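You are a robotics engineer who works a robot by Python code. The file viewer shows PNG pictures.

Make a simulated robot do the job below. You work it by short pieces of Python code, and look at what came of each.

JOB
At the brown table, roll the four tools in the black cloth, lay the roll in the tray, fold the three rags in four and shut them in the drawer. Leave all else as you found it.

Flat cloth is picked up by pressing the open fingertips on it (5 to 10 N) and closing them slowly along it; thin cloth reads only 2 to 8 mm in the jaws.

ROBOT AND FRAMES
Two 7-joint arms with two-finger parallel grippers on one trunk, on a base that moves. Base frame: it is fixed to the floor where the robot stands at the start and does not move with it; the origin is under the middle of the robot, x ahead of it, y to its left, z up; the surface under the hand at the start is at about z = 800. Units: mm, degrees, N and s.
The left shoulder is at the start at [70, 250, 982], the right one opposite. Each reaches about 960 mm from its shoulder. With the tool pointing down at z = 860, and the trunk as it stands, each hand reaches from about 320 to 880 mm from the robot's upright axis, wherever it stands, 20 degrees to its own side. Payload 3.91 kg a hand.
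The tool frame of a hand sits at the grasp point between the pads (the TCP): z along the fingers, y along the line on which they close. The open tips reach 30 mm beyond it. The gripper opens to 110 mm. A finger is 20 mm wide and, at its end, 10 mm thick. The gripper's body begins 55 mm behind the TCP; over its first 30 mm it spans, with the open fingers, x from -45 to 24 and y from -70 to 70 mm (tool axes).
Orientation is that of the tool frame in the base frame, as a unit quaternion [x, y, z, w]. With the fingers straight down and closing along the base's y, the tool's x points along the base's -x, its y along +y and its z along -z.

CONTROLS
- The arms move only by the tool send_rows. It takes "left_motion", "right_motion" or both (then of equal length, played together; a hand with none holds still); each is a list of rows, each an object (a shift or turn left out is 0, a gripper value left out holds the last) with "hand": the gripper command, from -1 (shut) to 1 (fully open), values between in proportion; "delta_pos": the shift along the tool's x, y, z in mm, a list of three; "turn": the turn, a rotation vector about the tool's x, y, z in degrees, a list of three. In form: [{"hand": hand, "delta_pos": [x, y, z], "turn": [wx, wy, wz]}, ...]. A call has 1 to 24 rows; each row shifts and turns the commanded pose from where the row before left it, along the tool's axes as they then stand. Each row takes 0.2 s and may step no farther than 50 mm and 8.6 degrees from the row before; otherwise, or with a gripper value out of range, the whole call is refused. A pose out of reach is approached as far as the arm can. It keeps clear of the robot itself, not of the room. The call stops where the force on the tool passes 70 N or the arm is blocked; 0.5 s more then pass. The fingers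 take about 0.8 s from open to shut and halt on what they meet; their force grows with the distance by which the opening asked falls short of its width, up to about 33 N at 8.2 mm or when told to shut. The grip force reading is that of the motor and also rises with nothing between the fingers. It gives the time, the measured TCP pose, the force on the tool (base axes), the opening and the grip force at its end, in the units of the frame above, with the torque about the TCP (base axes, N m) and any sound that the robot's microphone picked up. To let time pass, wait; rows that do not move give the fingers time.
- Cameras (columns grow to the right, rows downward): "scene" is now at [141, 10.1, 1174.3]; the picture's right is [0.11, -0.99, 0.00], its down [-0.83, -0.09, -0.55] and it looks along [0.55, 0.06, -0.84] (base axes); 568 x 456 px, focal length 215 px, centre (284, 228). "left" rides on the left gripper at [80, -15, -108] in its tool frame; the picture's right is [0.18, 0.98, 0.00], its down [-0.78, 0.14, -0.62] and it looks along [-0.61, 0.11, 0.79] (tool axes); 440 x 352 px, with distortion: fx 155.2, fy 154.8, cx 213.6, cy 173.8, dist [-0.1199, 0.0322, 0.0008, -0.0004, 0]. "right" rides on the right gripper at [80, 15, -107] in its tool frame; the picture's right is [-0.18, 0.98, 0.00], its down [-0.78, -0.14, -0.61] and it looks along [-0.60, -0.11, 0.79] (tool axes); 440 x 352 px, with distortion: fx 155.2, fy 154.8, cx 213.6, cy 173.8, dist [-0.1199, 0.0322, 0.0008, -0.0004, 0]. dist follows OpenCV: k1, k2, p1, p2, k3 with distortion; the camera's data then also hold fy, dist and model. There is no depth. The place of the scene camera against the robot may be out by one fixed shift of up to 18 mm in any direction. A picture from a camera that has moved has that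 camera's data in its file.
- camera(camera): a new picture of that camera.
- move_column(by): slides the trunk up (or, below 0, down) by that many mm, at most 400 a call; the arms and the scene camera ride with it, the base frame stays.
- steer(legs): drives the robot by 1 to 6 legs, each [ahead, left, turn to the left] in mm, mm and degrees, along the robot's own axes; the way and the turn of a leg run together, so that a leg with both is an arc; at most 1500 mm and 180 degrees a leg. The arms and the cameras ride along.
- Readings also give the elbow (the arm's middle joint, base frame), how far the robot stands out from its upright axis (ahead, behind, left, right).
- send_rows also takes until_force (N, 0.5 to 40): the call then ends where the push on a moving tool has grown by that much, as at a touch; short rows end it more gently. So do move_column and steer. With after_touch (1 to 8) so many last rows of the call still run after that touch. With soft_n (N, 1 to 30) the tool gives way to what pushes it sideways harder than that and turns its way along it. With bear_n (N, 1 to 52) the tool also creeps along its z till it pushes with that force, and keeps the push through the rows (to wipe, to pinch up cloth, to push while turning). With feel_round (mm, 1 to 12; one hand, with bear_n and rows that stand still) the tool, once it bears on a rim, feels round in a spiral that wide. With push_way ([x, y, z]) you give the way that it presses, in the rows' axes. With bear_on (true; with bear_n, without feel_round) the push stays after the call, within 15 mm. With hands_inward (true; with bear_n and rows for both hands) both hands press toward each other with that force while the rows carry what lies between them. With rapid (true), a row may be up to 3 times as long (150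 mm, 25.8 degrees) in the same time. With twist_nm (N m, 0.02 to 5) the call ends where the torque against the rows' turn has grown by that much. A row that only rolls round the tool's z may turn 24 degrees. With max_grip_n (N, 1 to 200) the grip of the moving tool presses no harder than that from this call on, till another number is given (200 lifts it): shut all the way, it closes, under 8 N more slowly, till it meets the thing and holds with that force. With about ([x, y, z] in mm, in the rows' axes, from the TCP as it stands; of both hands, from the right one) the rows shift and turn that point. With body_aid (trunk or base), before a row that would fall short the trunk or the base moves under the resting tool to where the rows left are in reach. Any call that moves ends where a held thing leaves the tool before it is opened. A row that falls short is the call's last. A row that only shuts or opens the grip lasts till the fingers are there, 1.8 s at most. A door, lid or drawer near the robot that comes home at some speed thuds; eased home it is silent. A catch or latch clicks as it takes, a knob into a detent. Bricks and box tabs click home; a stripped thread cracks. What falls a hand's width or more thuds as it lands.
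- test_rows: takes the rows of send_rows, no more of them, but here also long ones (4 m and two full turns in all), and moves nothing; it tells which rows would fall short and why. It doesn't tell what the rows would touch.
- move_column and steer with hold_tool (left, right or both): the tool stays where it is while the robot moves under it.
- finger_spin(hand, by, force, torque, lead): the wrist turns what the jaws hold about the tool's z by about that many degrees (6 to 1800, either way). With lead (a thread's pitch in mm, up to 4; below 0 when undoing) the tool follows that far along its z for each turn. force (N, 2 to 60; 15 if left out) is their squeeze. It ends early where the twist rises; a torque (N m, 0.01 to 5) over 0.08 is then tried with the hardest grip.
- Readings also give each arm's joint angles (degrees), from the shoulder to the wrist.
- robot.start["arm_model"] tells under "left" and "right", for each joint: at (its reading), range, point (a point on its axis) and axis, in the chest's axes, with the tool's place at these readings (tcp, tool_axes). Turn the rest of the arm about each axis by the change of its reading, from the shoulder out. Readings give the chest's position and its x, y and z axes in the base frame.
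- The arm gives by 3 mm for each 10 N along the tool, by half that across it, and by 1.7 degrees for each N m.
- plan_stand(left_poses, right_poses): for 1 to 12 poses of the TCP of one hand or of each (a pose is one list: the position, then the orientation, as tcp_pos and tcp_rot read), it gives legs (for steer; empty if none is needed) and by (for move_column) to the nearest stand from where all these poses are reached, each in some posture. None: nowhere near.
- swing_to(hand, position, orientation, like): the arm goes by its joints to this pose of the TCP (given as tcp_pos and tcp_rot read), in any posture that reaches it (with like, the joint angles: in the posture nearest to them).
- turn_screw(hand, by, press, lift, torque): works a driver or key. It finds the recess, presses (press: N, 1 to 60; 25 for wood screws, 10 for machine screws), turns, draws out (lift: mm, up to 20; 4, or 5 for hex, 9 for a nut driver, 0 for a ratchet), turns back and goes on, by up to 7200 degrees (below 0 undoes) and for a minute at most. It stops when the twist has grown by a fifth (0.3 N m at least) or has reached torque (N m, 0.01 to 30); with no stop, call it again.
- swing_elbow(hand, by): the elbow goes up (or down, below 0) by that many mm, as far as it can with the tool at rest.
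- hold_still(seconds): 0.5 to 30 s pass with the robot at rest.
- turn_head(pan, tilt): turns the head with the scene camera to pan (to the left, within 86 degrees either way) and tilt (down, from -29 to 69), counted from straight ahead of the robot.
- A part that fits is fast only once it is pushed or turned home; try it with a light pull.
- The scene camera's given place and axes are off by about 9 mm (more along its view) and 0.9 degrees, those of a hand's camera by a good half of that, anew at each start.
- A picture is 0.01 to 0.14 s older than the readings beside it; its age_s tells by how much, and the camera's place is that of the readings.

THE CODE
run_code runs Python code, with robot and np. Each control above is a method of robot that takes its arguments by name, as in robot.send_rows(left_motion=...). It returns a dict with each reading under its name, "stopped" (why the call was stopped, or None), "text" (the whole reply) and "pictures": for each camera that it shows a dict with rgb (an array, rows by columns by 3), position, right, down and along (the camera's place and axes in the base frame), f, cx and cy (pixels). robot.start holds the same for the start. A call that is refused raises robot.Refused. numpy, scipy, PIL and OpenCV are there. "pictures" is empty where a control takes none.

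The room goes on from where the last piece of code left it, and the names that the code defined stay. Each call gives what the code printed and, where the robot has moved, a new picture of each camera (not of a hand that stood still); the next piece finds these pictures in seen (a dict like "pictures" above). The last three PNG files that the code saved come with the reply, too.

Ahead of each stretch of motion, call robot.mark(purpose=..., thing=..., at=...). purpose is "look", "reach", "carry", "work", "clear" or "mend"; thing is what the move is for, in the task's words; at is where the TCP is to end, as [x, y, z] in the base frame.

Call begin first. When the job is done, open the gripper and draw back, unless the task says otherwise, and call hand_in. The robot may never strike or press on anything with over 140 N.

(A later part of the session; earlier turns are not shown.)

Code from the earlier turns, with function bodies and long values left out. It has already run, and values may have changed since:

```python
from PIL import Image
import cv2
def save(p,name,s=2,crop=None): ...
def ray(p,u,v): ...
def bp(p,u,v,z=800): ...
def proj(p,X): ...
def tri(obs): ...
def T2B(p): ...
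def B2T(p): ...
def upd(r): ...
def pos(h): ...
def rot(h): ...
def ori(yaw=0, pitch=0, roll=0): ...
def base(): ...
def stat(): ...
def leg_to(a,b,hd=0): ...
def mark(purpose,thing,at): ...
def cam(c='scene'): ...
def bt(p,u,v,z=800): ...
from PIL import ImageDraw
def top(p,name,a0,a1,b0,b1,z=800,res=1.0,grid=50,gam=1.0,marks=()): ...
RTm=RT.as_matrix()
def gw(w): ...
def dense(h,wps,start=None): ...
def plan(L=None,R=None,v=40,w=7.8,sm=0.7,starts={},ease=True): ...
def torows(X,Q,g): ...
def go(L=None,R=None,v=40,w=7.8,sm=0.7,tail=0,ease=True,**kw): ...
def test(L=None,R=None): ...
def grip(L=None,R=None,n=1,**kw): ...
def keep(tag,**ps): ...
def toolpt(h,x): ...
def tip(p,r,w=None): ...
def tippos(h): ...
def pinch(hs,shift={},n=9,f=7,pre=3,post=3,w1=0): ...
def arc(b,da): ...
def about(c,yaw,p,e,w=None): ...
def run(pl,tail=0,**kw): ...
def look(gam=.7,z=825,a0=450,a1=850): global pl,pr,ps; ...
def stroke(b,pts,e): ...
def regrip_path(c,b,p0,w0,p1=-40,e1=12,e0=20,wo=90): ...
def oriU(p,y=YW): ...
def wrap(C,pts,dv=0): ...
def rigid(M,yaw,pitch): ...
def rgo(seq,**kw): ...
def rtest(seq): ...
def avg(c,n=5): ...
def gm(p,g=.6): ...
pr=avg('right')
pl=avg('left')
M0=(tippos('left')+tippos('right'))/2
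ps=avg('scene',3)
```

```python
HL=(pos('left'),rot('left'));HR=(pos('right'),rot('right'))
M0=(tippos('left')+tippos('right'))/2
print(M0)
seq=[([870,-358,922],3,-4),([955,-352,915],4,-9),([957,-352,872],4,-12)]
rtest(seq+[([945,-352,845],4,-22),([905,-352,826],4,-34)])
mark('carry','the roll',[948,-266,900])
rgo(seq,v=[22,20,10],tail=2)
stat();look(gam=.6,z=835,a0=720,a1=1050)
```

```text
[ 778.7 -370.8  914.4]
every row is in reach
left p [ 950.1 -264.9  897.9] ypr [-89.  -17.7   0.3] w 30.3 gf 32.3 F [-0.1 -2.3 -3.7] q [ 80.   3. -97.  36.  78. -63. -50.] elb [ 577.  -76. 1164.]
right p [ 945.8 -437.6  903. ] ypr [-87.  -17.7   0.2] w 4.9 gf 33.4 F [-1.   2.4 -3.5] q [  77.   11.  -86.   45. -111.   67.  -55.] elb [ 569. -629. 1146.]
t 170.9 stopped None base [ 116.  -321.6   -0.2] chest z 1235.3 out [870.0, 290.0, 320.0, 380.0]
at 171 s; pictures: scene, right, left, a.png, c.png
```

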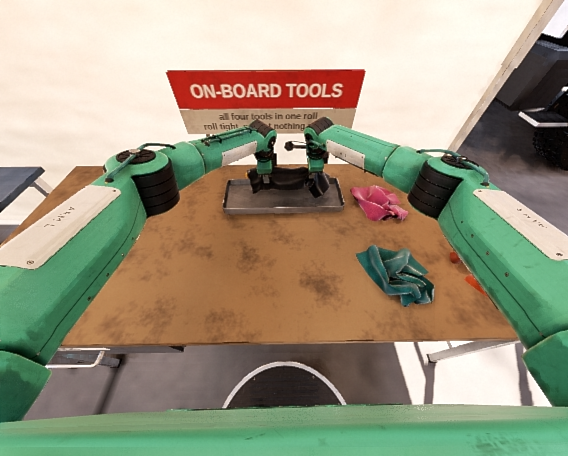

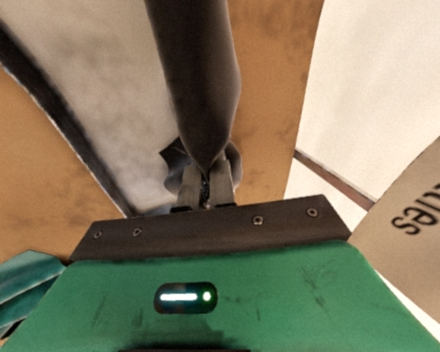

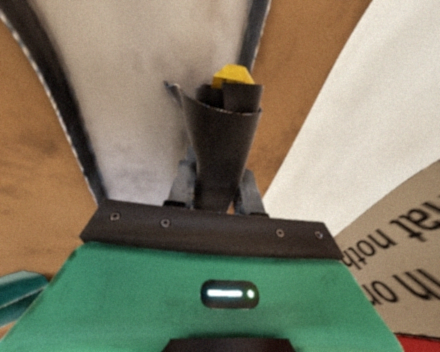

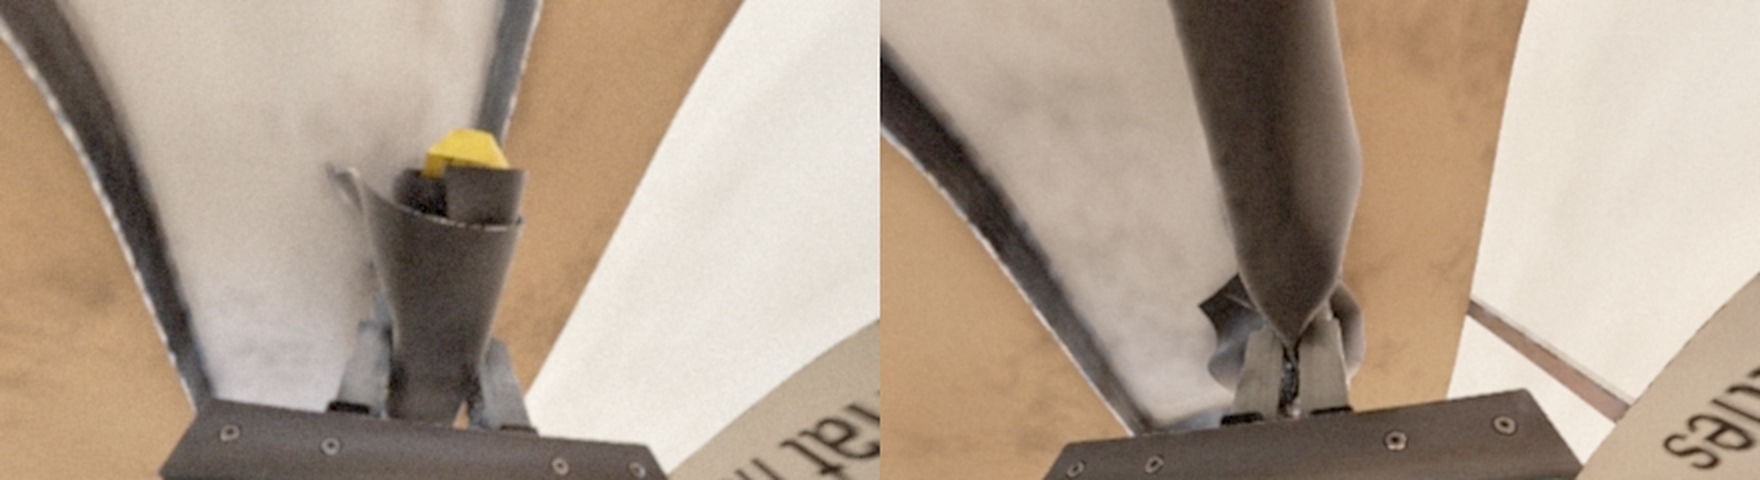

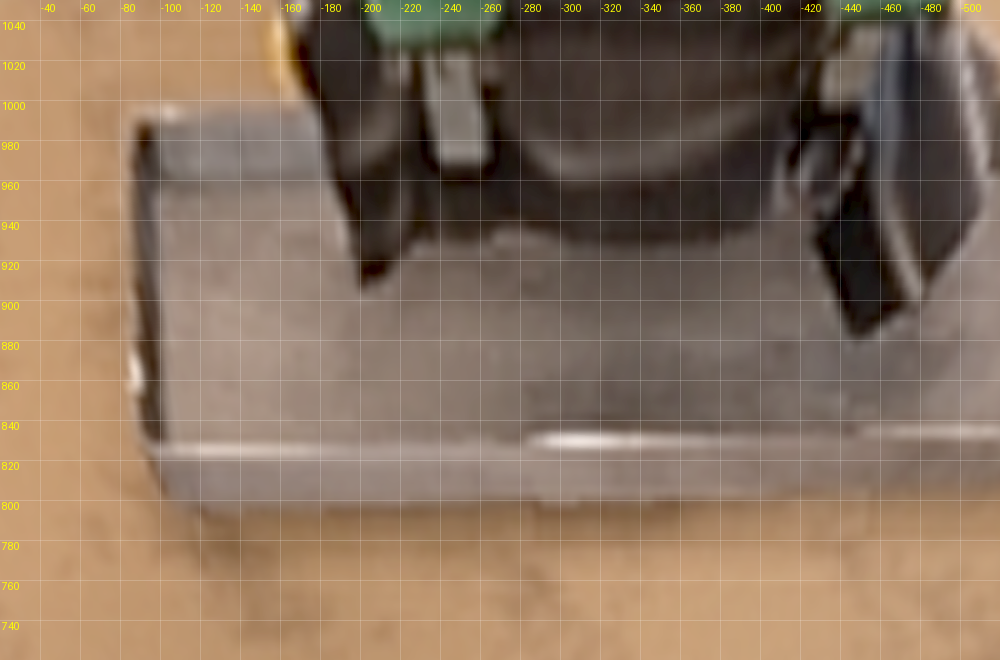

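```python
mark('carry','the roll',[880,-266,852])
rgo([([948,-352,856],4,-18),([925,-352,842],4,-25)],v=7,tail=2)
stat()
rgo([([900,-352,830],4,-31)],v=7,tail=2)
stat();look(gam=.6,z=825,a0=720,a1=1050)
```

```text
left p [ 911.3 -265.3  865.7] ypr [-89.3 -31.    0.1] w 30.3 gf 33.0 F [ 0.4 -2.3 -3.7] q [  80.   12. -106.   61.   60.  -53.  -24.] elb [ 572.  -10. 1163.]
right p [ 906.5 -438.3  869.4] ypr [-87.3 -31.1  -0.1] w 4.9 gf 32.3 F [-0.6  2.1 -3.4] q [  73.   20.  -91.   67. -129.   58.  -34.] elb [ 548. -694. 1122.]
t 173.7 stopped None base [ 116.  -321.6   -0.2] chest z 1233.1 out [840.0, 290.0, 400.0, 450.0]
left p [ 884.2 -265.8  854.4] ypr [-88.5 -37.    0.4] w 30.3 gf 32.3 F [ 1.  -2.6  0.8] q [  80.   15. -109.   70.   47.  -52.   -9.] elb [ 567.    9. 1160.]
right p [ 880.  -438.9  856.7] ypr [-87.  -37.2   0.3] w 4.8 gf 32.8 F [-0.5  2.2 -1.2] q [  71.   24.  -93.   76. -141.   57.  -24.] elb [ 535. -717. 1110.]
t 175.5 stopped None base [ 116.  -321.6   -0.2] chest z 1234.8 out [810.0, 290.0, 410.0, 470.0]
at 176 s; pictures: scene, right, left, a.png, c.png
```

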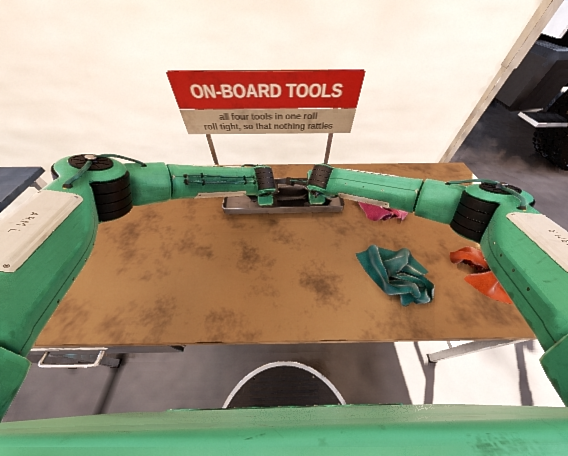

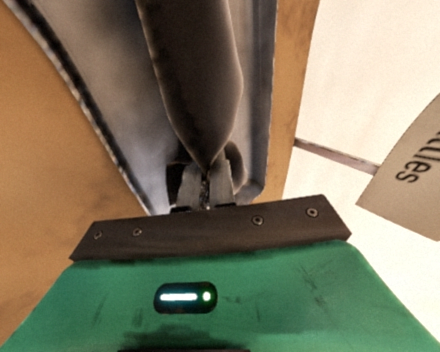

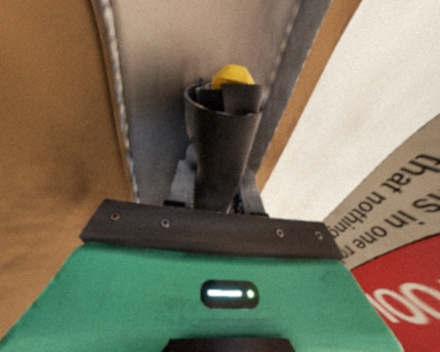

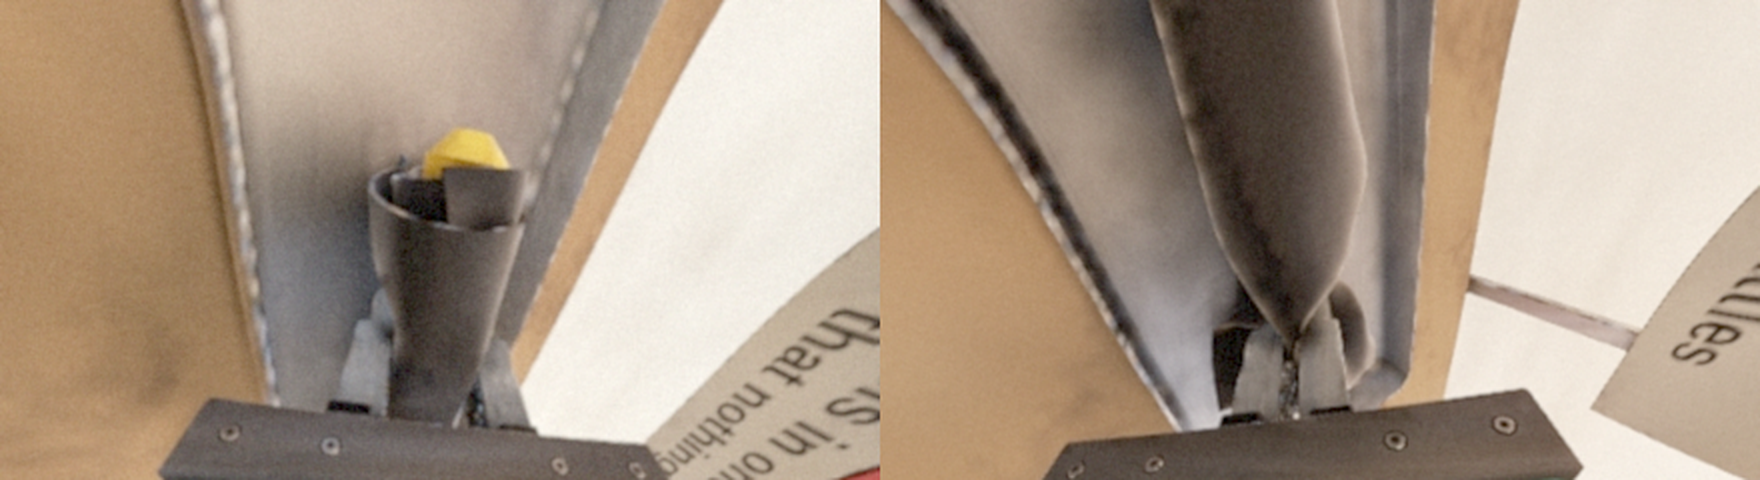

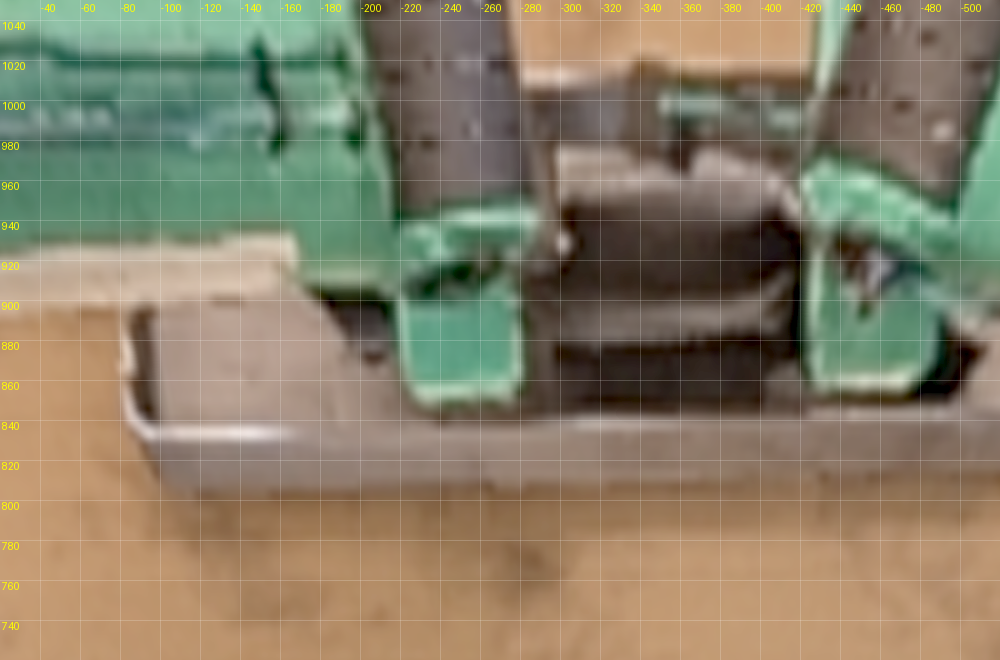

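```python
mark('clear','the roll',[820,-230,950])
go(L=[(pos('left')+[0,0,-1],None,36),(pos('left')+[2,0,0],None,52)],R=[(pos('right')+[0,0,-4],None,12),(pos('right')+[0,0,-5],None,34)],v=1.5,ease=False,tail=1)
d=rot('left').apply([0,0,1])
go(L=[(pos('left')-d*50,None),tip([880,-190,895],ori(-70,-15),20),tip([895,-140,875],ori(-90,-10),0)],R=[(pos('right')-d*50,None),([780,-490,950],ori(-70,-15),50),([720,-560,960],ori(-50,0),60)],v=[14,30,30])
stat();look(gam=.6,z=820,a0=720,a1=1050)
ps=avg('scene',4);top(ps,'c.png',760,1050,-600,-60,res=0.45,z=820,grid=20,gam=.6)
pl=avg('left',3);top(pl,'b.png',780,1050,-560,-60,res=0.45,z=820,grid=20,gam=.6)
```

```text
left p [ 889.5 -139.6  904.9] ypr [-90.1 -10.1  -0. ] w 0.0 gf 25.7 F [-0.2 -0.2 -0.1] q [ 83.  23. -99.  61.  83. -68. -50.] elb [ 555.   66. 1183.]
right p [ 718.9 -559.8  960. ] ypr [-50.1  -0.4   0.1] w 59.8 gf 0.0 F [-0.6  0.3  0. ] q [ 83.  45. -92.  98. -97.  83. -76.] elb [ 477. -843. 1196.]
t 181.4 stopped None base [ 116.  -321.6   -0.2] chest z 1234.0 out [820.0, 290.0, 470.0, 590.0]
at 181 s; pictures: scene, right, left, a.png, c.png, b.png
```

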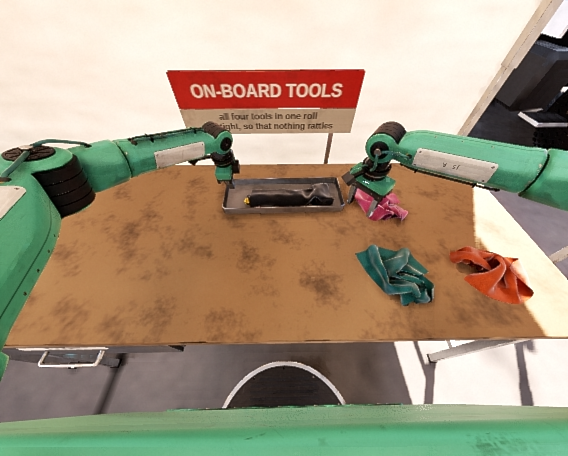

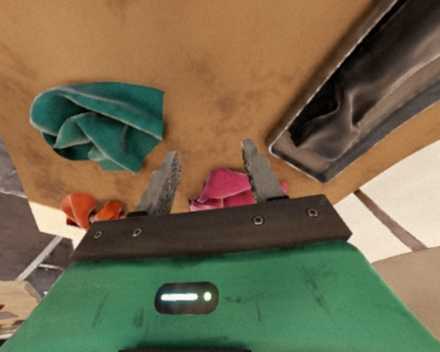

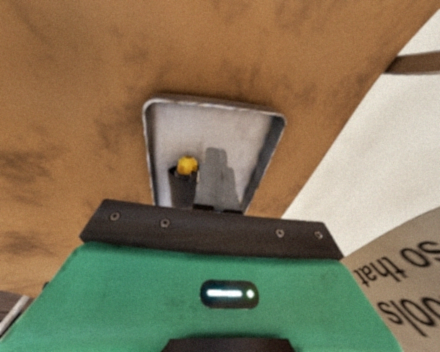

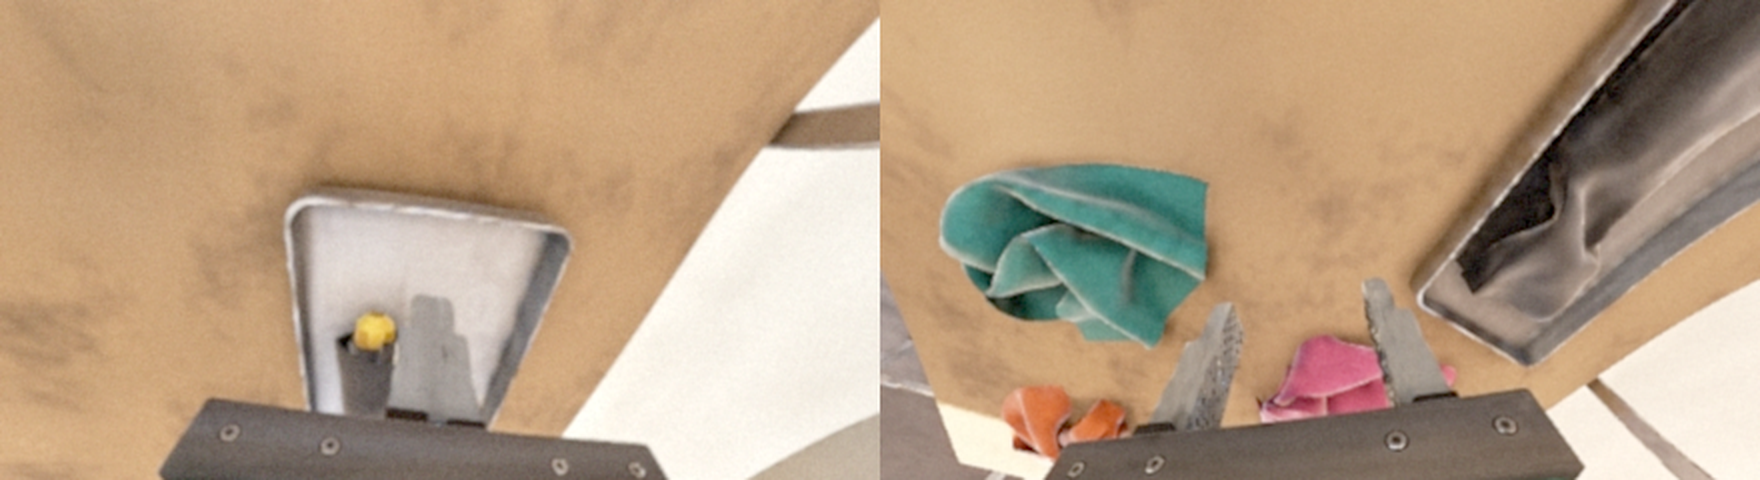

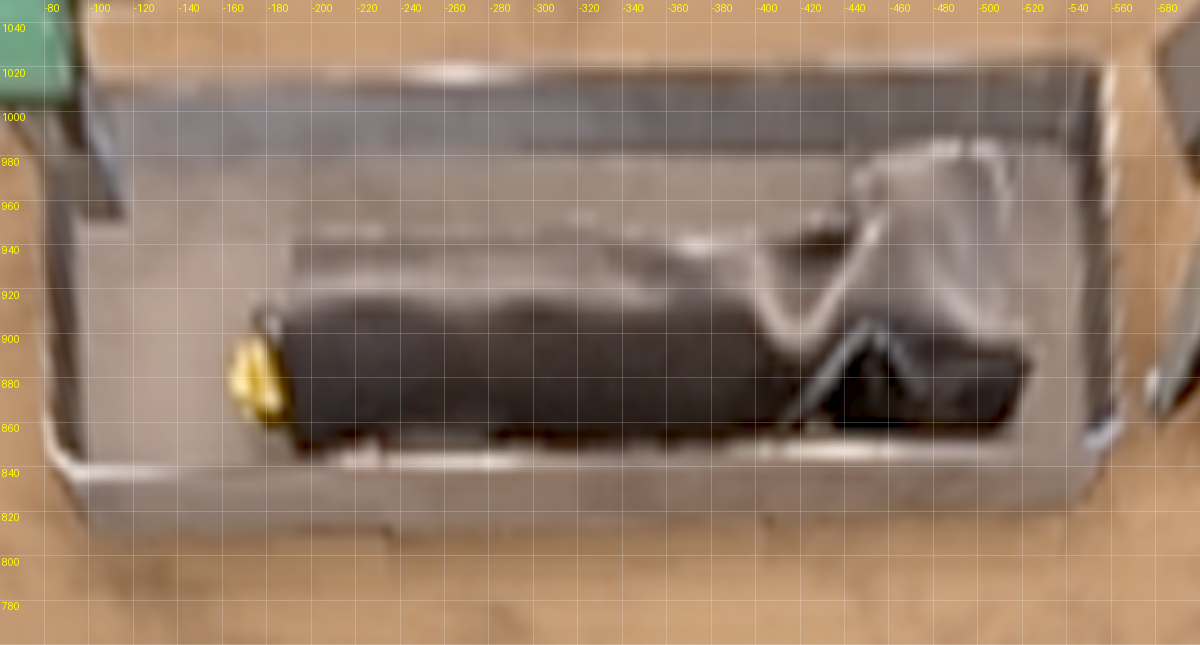

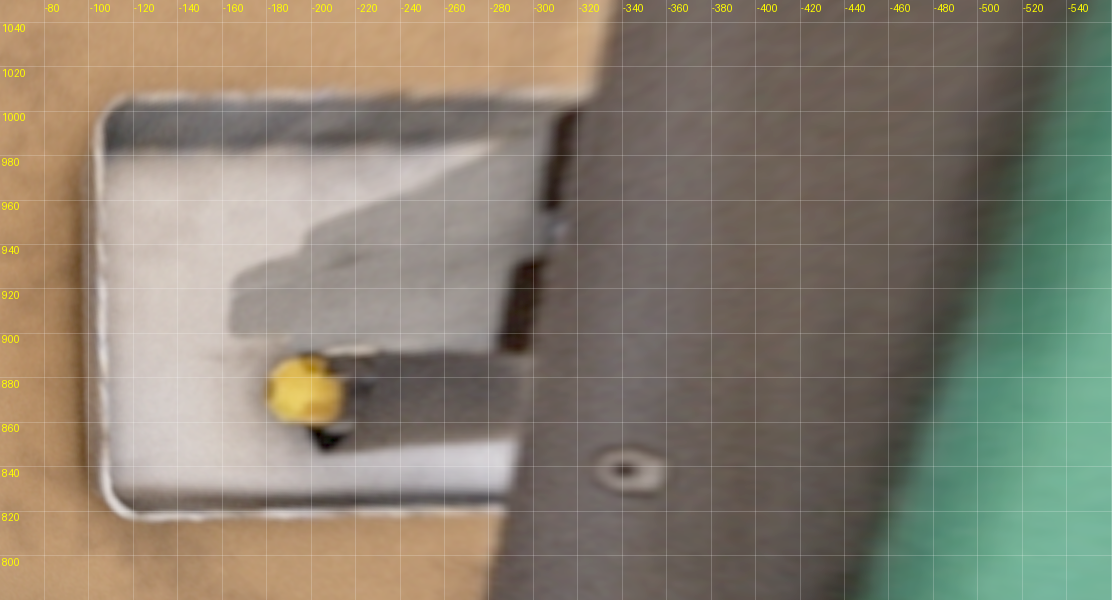

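```python
rp=ori(-90,0,-33)
print(rp.apply([0,0,1]),rp.apply([1,0,0]))
test(L=[tip([875,-150,850],rp),tip([875,-160,815],rp),tip([875,-205,815],rp)])
mark('mend','the yellow screwdriver in the roll',[875,-188,840])
go(L=[tip([878,-152,848],ori(-90,-3,-25),0),tip([874,-162,815],rp)],v=14,w=6)
stat();save(gm(cam('left')),'a.png',3,(60,30,380,230))
```

```text
[ 0.  -0.5 -0.8] [-0.   0.8 -0.5]
every row is in reach
left p [ 874.4 -145.7  839.4] ypr [-90.2  -0.2 -33. ] w 0.0 gf 25.7 F [-0.2 -0.2  0.1] q [ 68.  24. -81.  46. 109. -66. -80.] elb [ 530.   73. 1098.]
right p [ 719.2 -559.4  959.8] ypr [-50.1  -0.3   0.1] w 59.8 gf 0.1 F [-0.6  0.3  0.2] q [ 83.  45. -92.  98. -97.  83. -76.] elb [ 477. -842. 1196.]
t 183.4 stopped None base [ 116.  -321.6   -0.2] chest z 1234.0 out [820.0, 290.0, 470.0, 590.0]
at 183 s; pictures: scene, left, a.png
```

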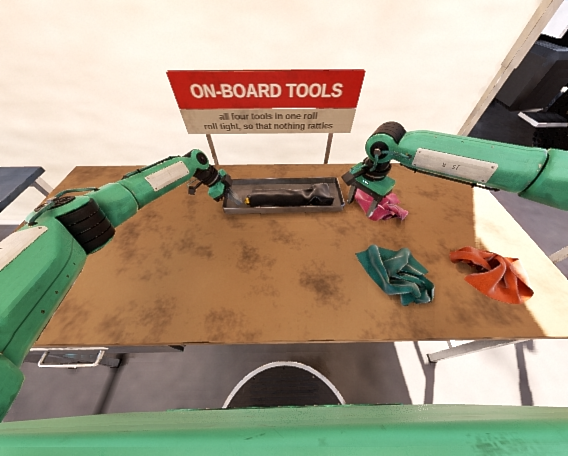

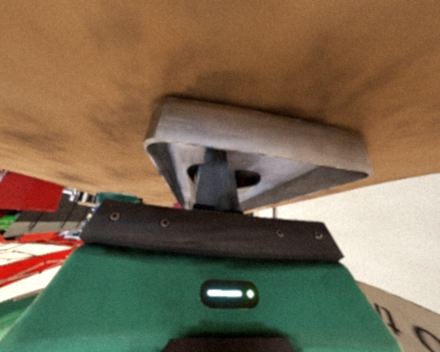

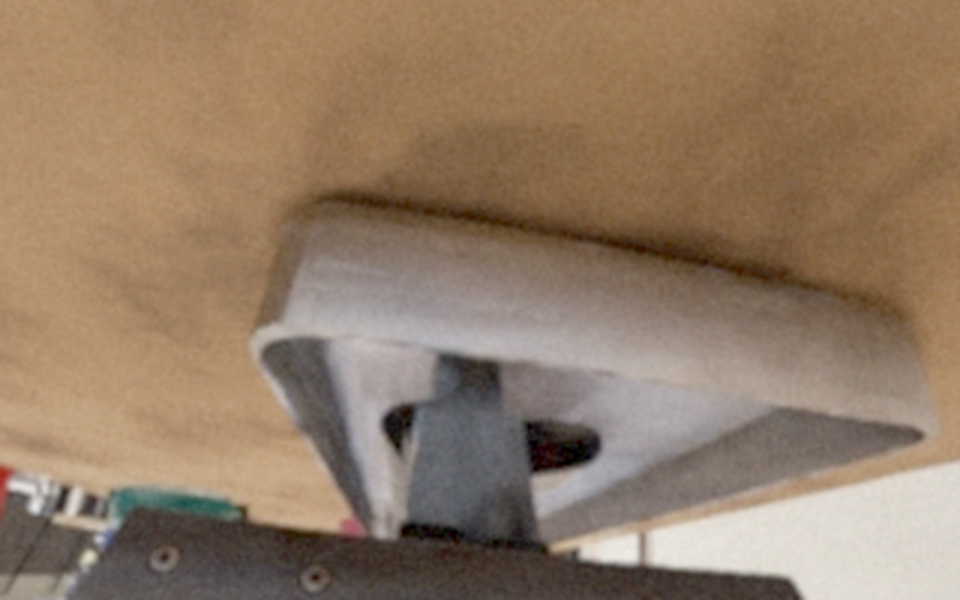

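```python
mark('mend','the yellow screwdriver in the roll',[874,-190,839])
go(L=[(pos('left')+[0,-44,0],None)],v=4,ease=False,until_force=6)
stat()
ps=avg('scene',3);top(ps,'c.png',760,1050,-600,-60,res=0.45,z=820,grid=20,gam=.6);save(gm(cam('left')),'a.png',3,(60,30,380,230))
```

```text
left p [ 874.7 -190.2  839.9] ypr [-90.2  -0.1 -32.9] w 0.0 gf 26.2 F [-0.2  1.   0.2] q [ 69.  21. -83.  46. 109. -64. -76.] elb [ 539.   51. 1099.]
right p [ 719.2 -559.5  959.7] ypr [-50.1  -0.3   0.1] w 59.8 gf 0.1 F [-0.7  0.4  0.1] q [ 83.  45. -92.  98. -97.  83. -76.] elb [ 477. -842. 1196.]
t 186.1 stopped None base [ 116.  -321.6   -0.2] chest z 1234.3 out [820.0, 290.0, 450.0, 590.0]
at 186 s; pictures: scene, left, c.png, a.png
```

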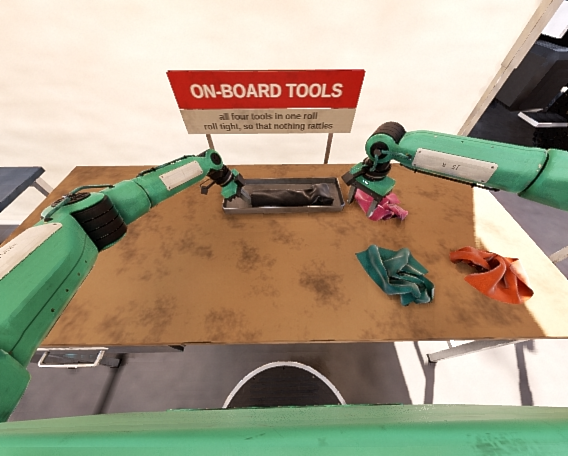

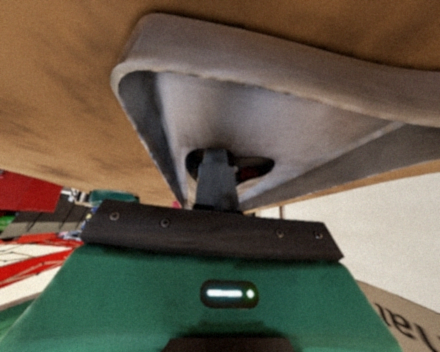

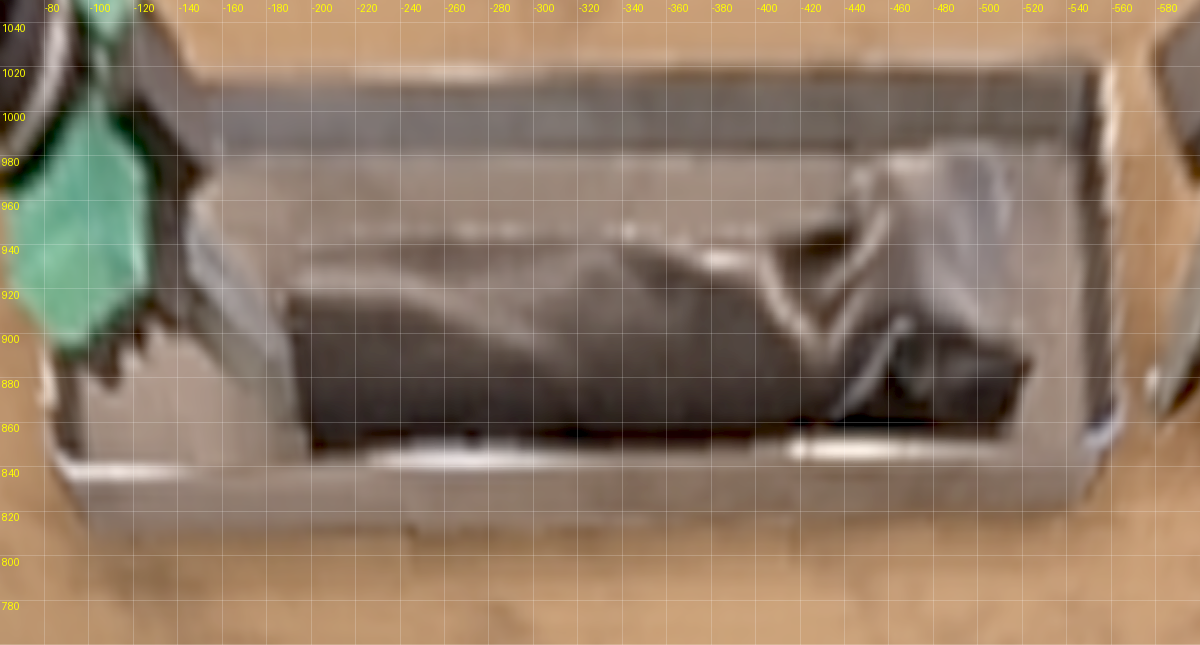

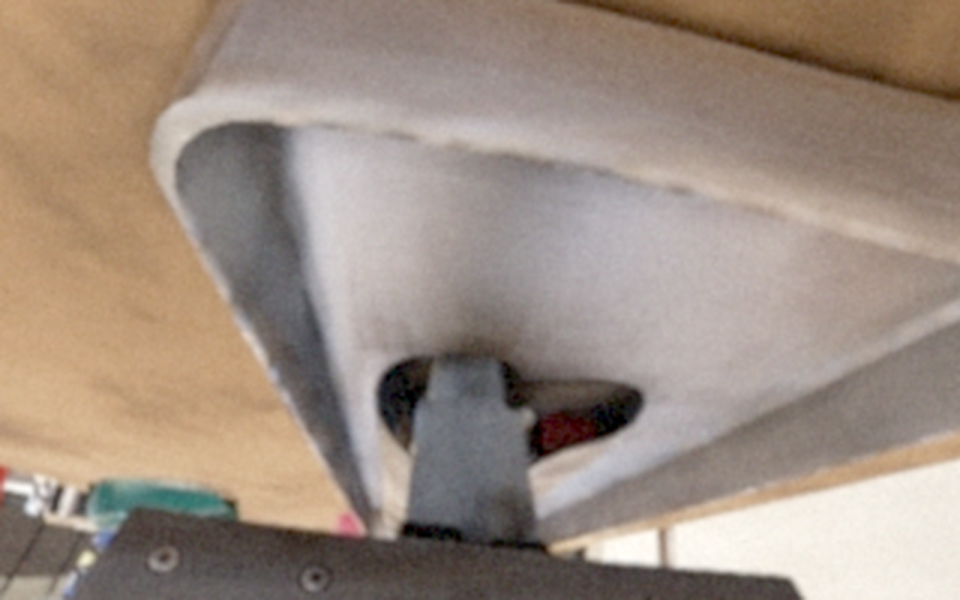

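```python
mark('clear','the roll',[830,-170,920])
go(L=[(pos('left')+[0,30,12],None),(pos('left')+[-45,25,70],ori(-90,0,-20),30)],v=18)
stat()
pl=avg('left',4);pr=avg('right',4);ps=avg('scene',4)
save(gm(pl),'a.png',5,(180,80,380,230));save(gm(pr),'b.png',5,(250,0,440,200));save(gm(ps),'c.png',10,(215,165,355,225))
```

```text
left p [ 828.9 -164.8  909.9] ypr [-89.7  -0.2 -20. ] w 29.9 gf 0.0 F [-0.5 -0.3 -0.2] q [ 78.  31. -91.  69.  99. -67. -55.] elb [ 529.  114. 1161.]
right p [ 719.2 -559.4  959.8] ypr [-50.1  -0.3   0.1] w 59.8 gf 0.1 F [-0.5  0.2 -0.2] q [ 83.  45. -92.  98. -97.  83. -76.] elb [ 477. -842. 1196.]
t 188.0 stopped None base [ 116.  -321.6   -0.2] chest z 1234.5 out [770.0, 290.0, 510.0, 590.0]
at 188 s; pictures: scene, left, a.png, b.png, c.png
```

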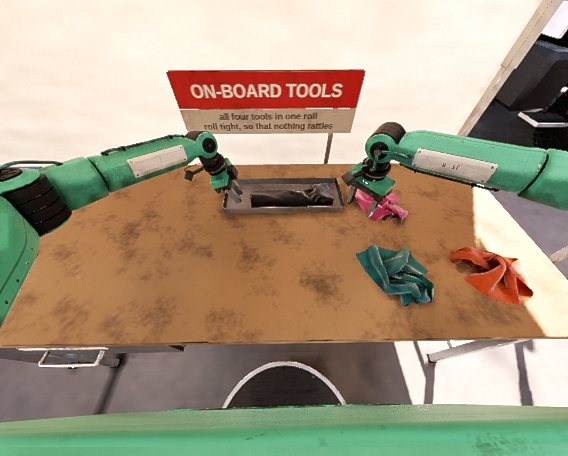

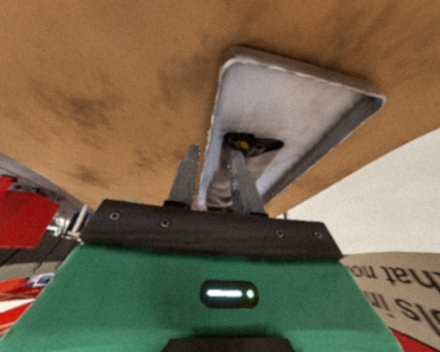

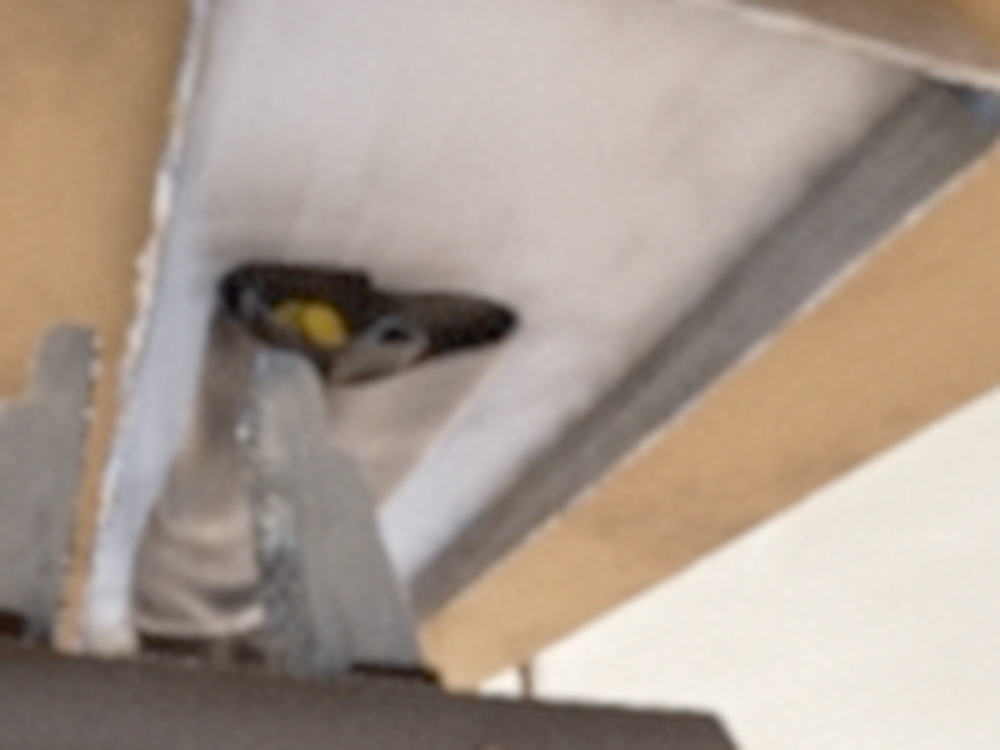

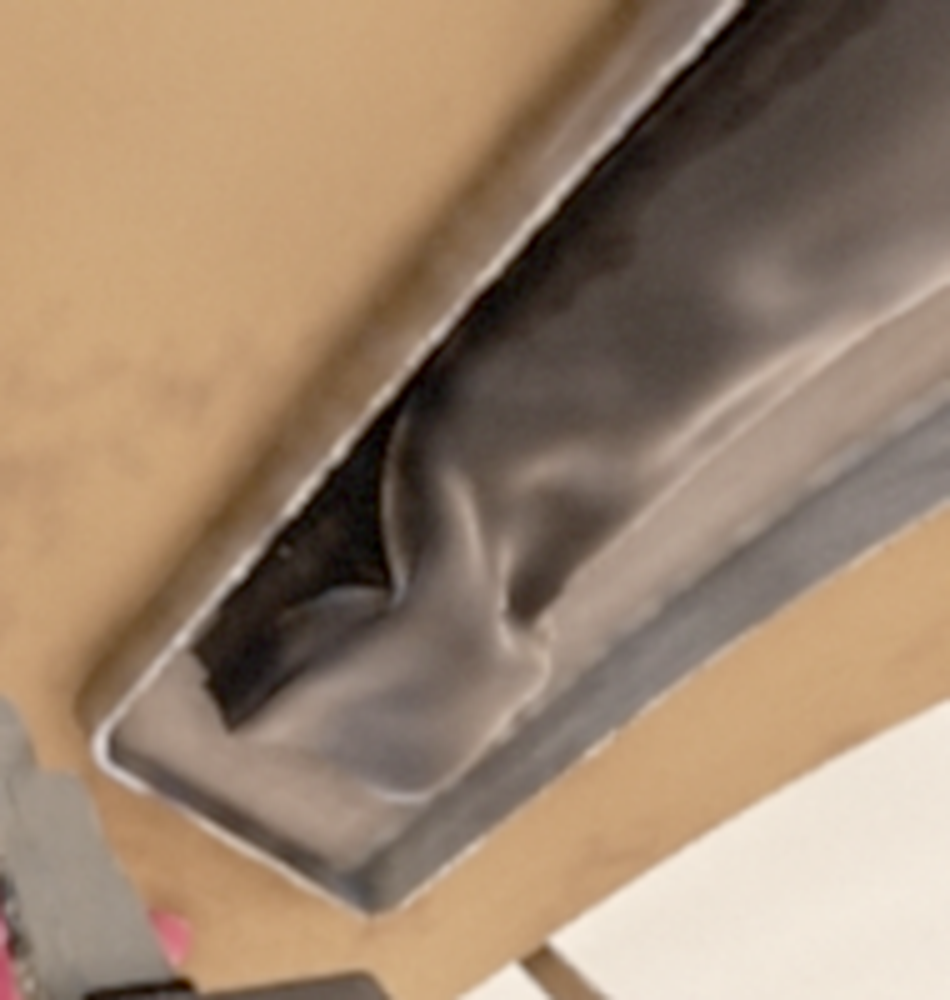

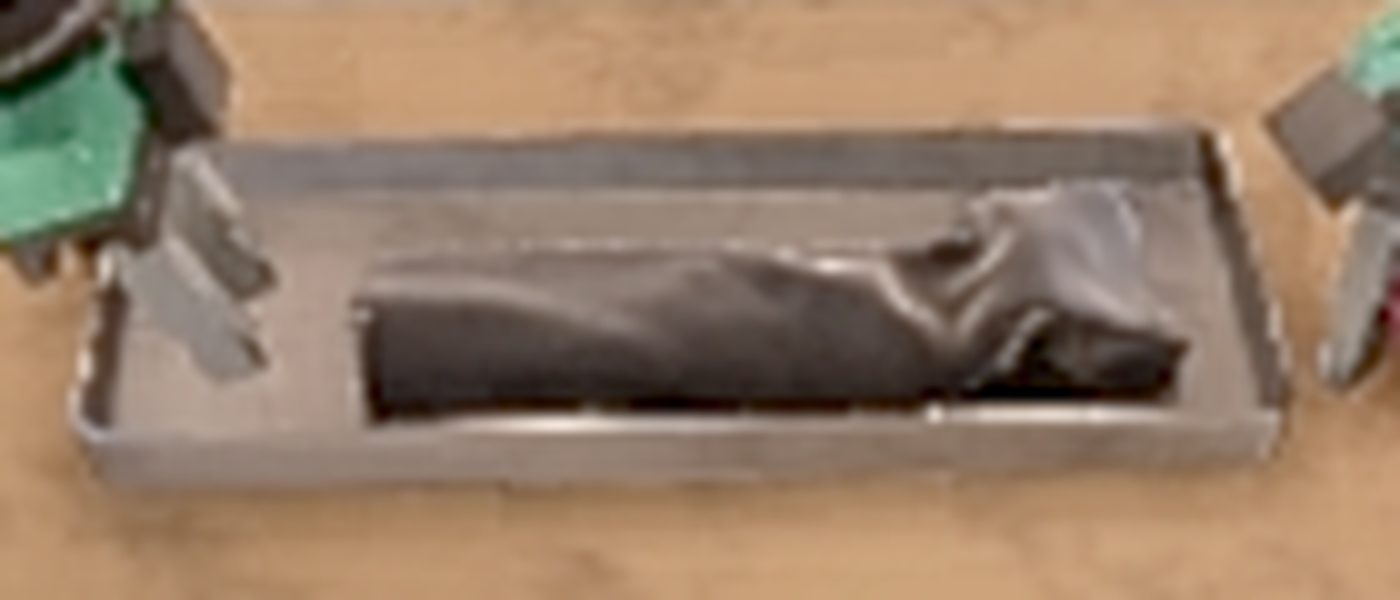

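```python
def planeview(p,name,O,ex,ey,x0,x1,y0,y1,res=0.15,grid=10,gam=.55):
    Xs=np.arange(x0,x1,res);Ys=np.arange(y1,y0,-res)
    YY,XX=np.meshgrid(Ys,Xs,indexing='ij')
    X=(np.array(O,float)+XX[...,None]*np.array(ex,float)+YY[...,None]*np.array(ey,float))@RTm.T
    uv=proj(p,X).astype(np.float32)
    im=cv2.remap(gm(p,gam),uv[...,0],uv[...,1],cv2.INTER_CUBIC)
    I=Image.fromarray(im);d=ImageDraw.Draw(I,'RGBA')
    for a in range(int(np.ceil(y0/grid))*grid,int(y1),grid):
        y=(y1-a)/res;d.line([(0,y),(I.width,y)],fill=(255,255,255,50));d.text((2,y),str(a),fill=(255,255,0,255))
    for b in range(int(np.ceil(x0/grid))*grid,int(x1),grid):
        x=(b-x0)/res;d.line([(x,0),(x,I.height)],fill=(255,255,255,50));d.text((x+1,2),str(b),fill=(255,255,0,255))
    I.save(name)
pl=avg('left',8)
planeview(pl,'a.png',[0,-199,0],[1,0,0],[0,0,1],820,990,780,870,gam=.4)
top(pr,'b.png',780,1050,-600,-250,res=0.4,z=822,grid=20,gam=.6)
```

```text
at 188 s; pictures: a.png, b.png
```

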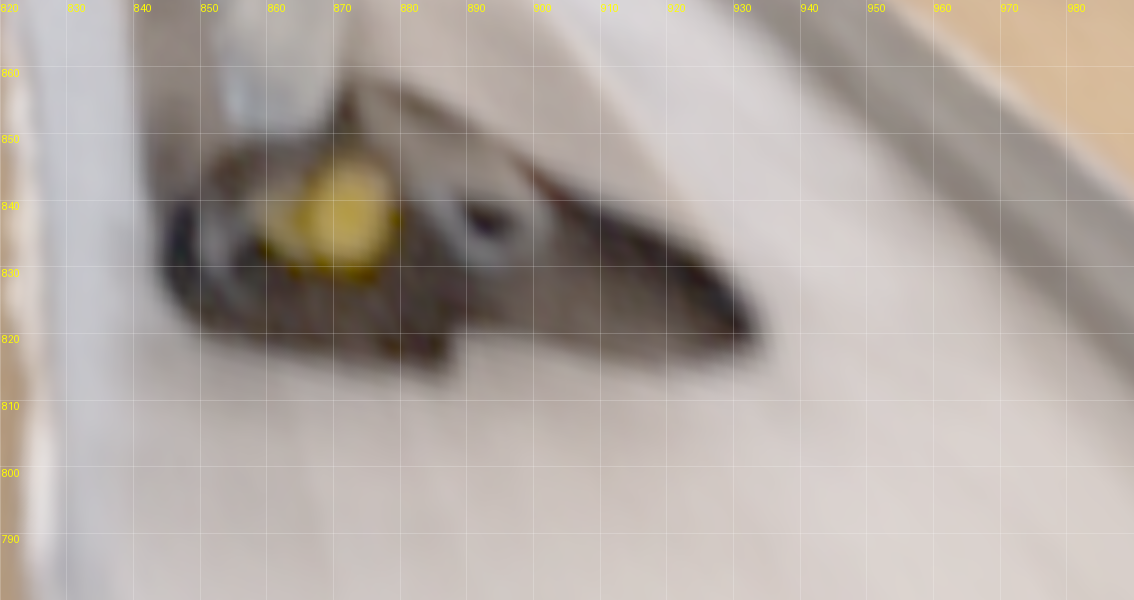

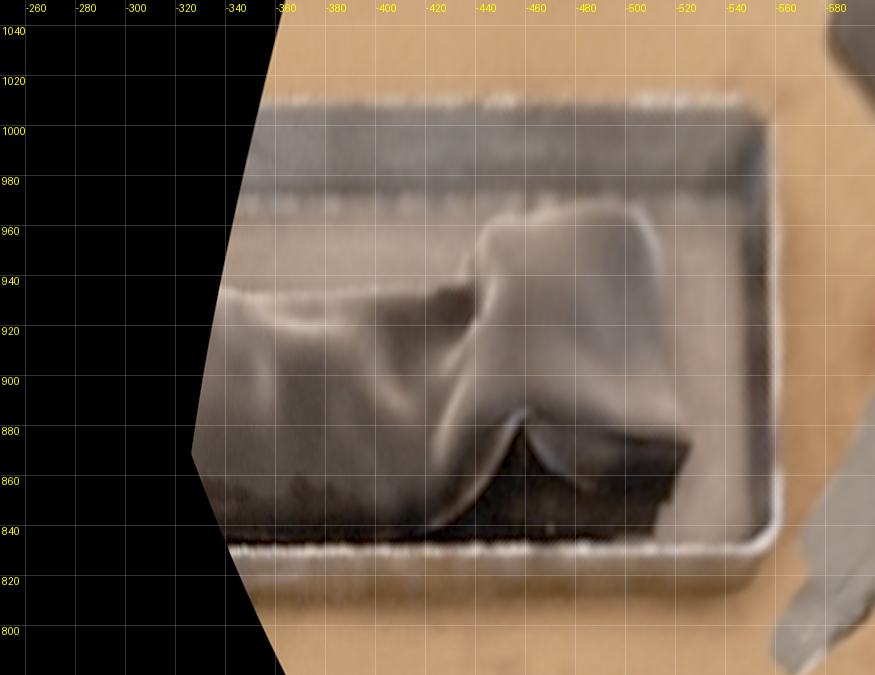

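```python
ps=avg('scene',6);pr=avg('right',6)
top(ps,'a.png',400,1020,-1150,-500,res=0.6,z=805,grid=50,gam=.8)
top(pr,'b.png',430,720,-820,-520,res=0.3,z=805,grid=20,gam=.7)
```

```text
at 188 s; pictures: a.png, b.png
```

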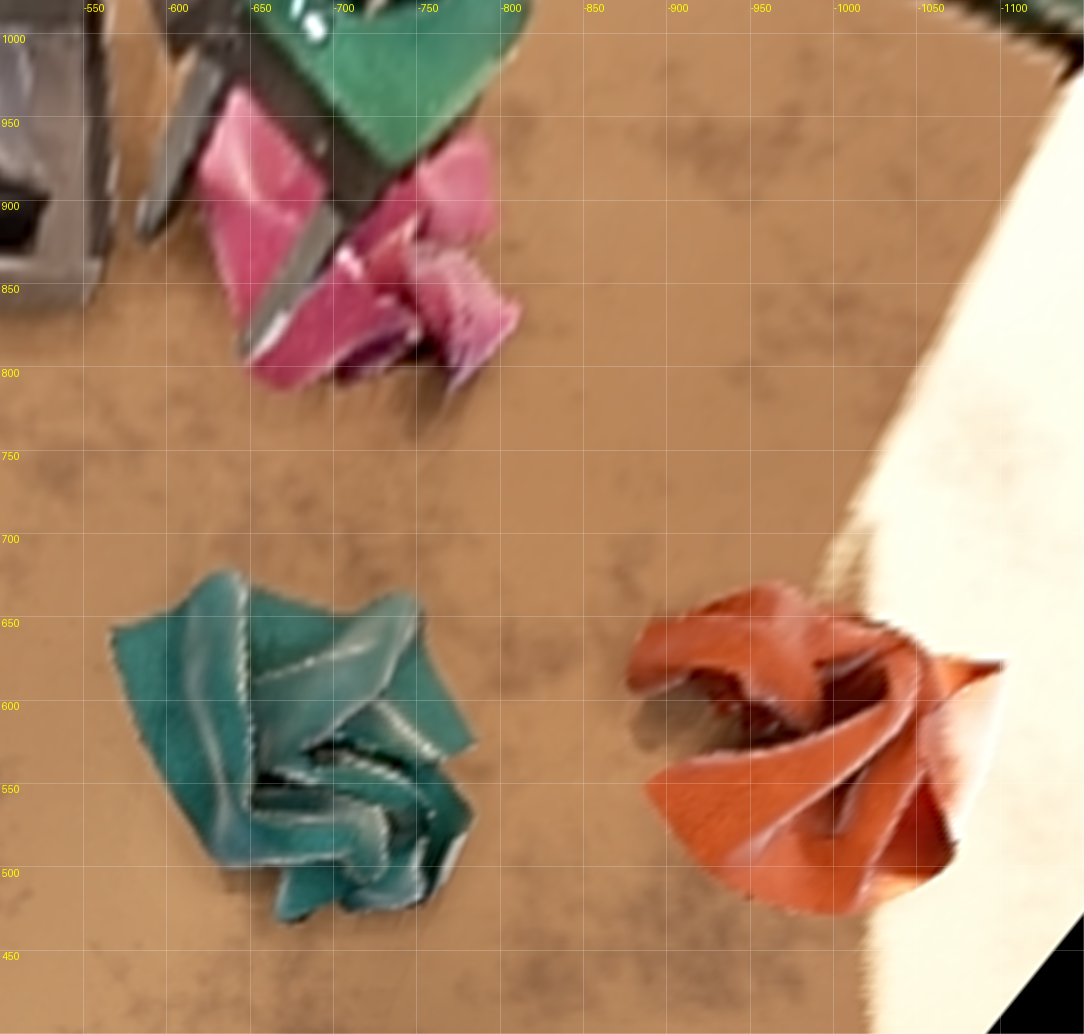

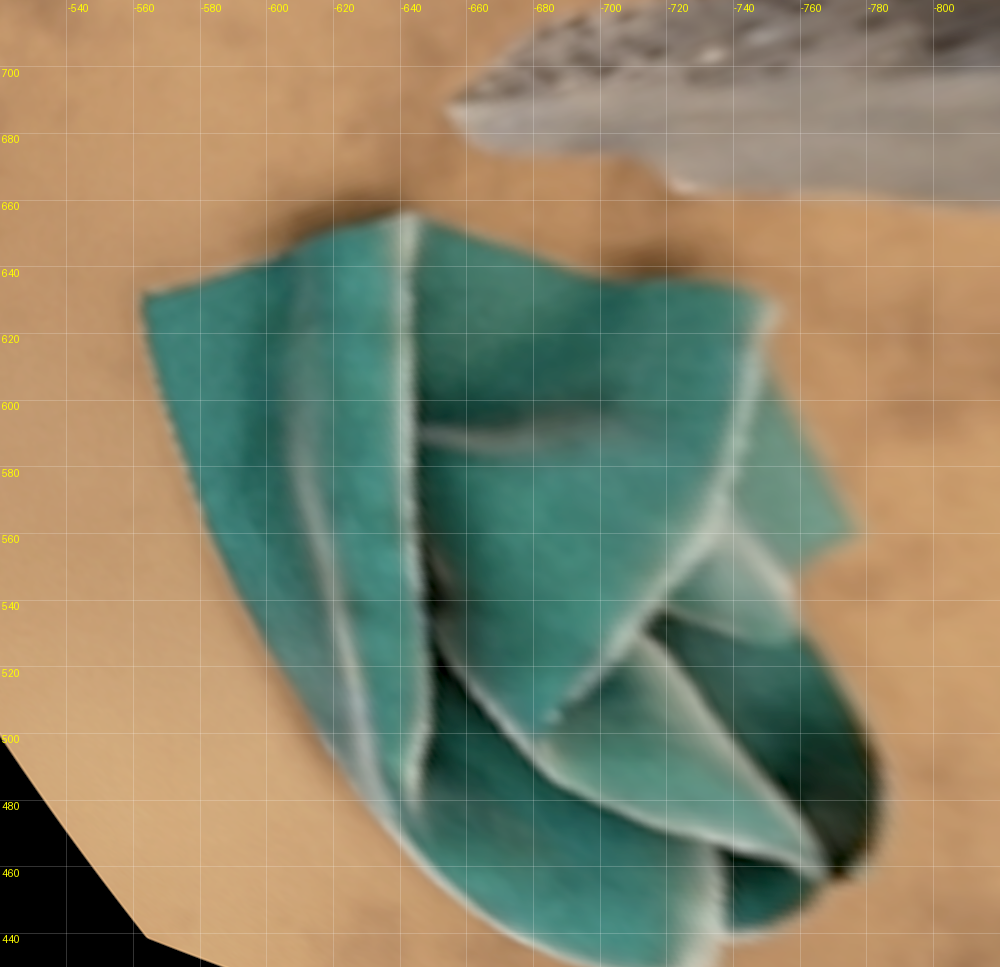

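```python
mark('look','the roll and the pink rag',[880,-640,935])
go(L=[([850,-250,945],ori(-60,0,-5),34),([870,-370,935],ori(-20,-8),34)],R=[([800,-610,960],ori(-25,-6),40),([885,-645,935],ori(0,-12),34)],v=30)
stat()
pl=avg('left',5);pr=avg('right',5)
top(pl,'a.png',800,1020,-570,-170,res=0.35,z=825,grid=20,gam=.55)
save(gm(pr,.55),'b.png',6,(230,40,420,210))
top(pr,'c.png',740,1020,-850,-560,res=0.3,z=808,grid=20,gam=.9)
```

```text
left p [ 869.5 -371.2  935.2] ypr [-20.2  -7.9   0.1] w 33.0 gf 0.0 F [-0.3 -0.   0. ] q [  85.   -3. -101.   45.   88.  -74.   29.] elb [ 580. -113. 1197.]
right p [ 885.  -646.   934.2] ypr [ -0.1 -11.7   0. ] w 33.8 gf 0.0 F [-0.6 -0.1 -0.2] q [  82.   37.  -92.   65.  -99.   70. -150.] elb [ 510. -799. 1186.]
t 190.7 stopped None base [ 116.  -321.6   -0.2] chest z 1234.9 out [800.0, 290.0, 310.0, 550.0]
at 191 s; pictures: scene, right, left, a.png, b.png, c.png
```

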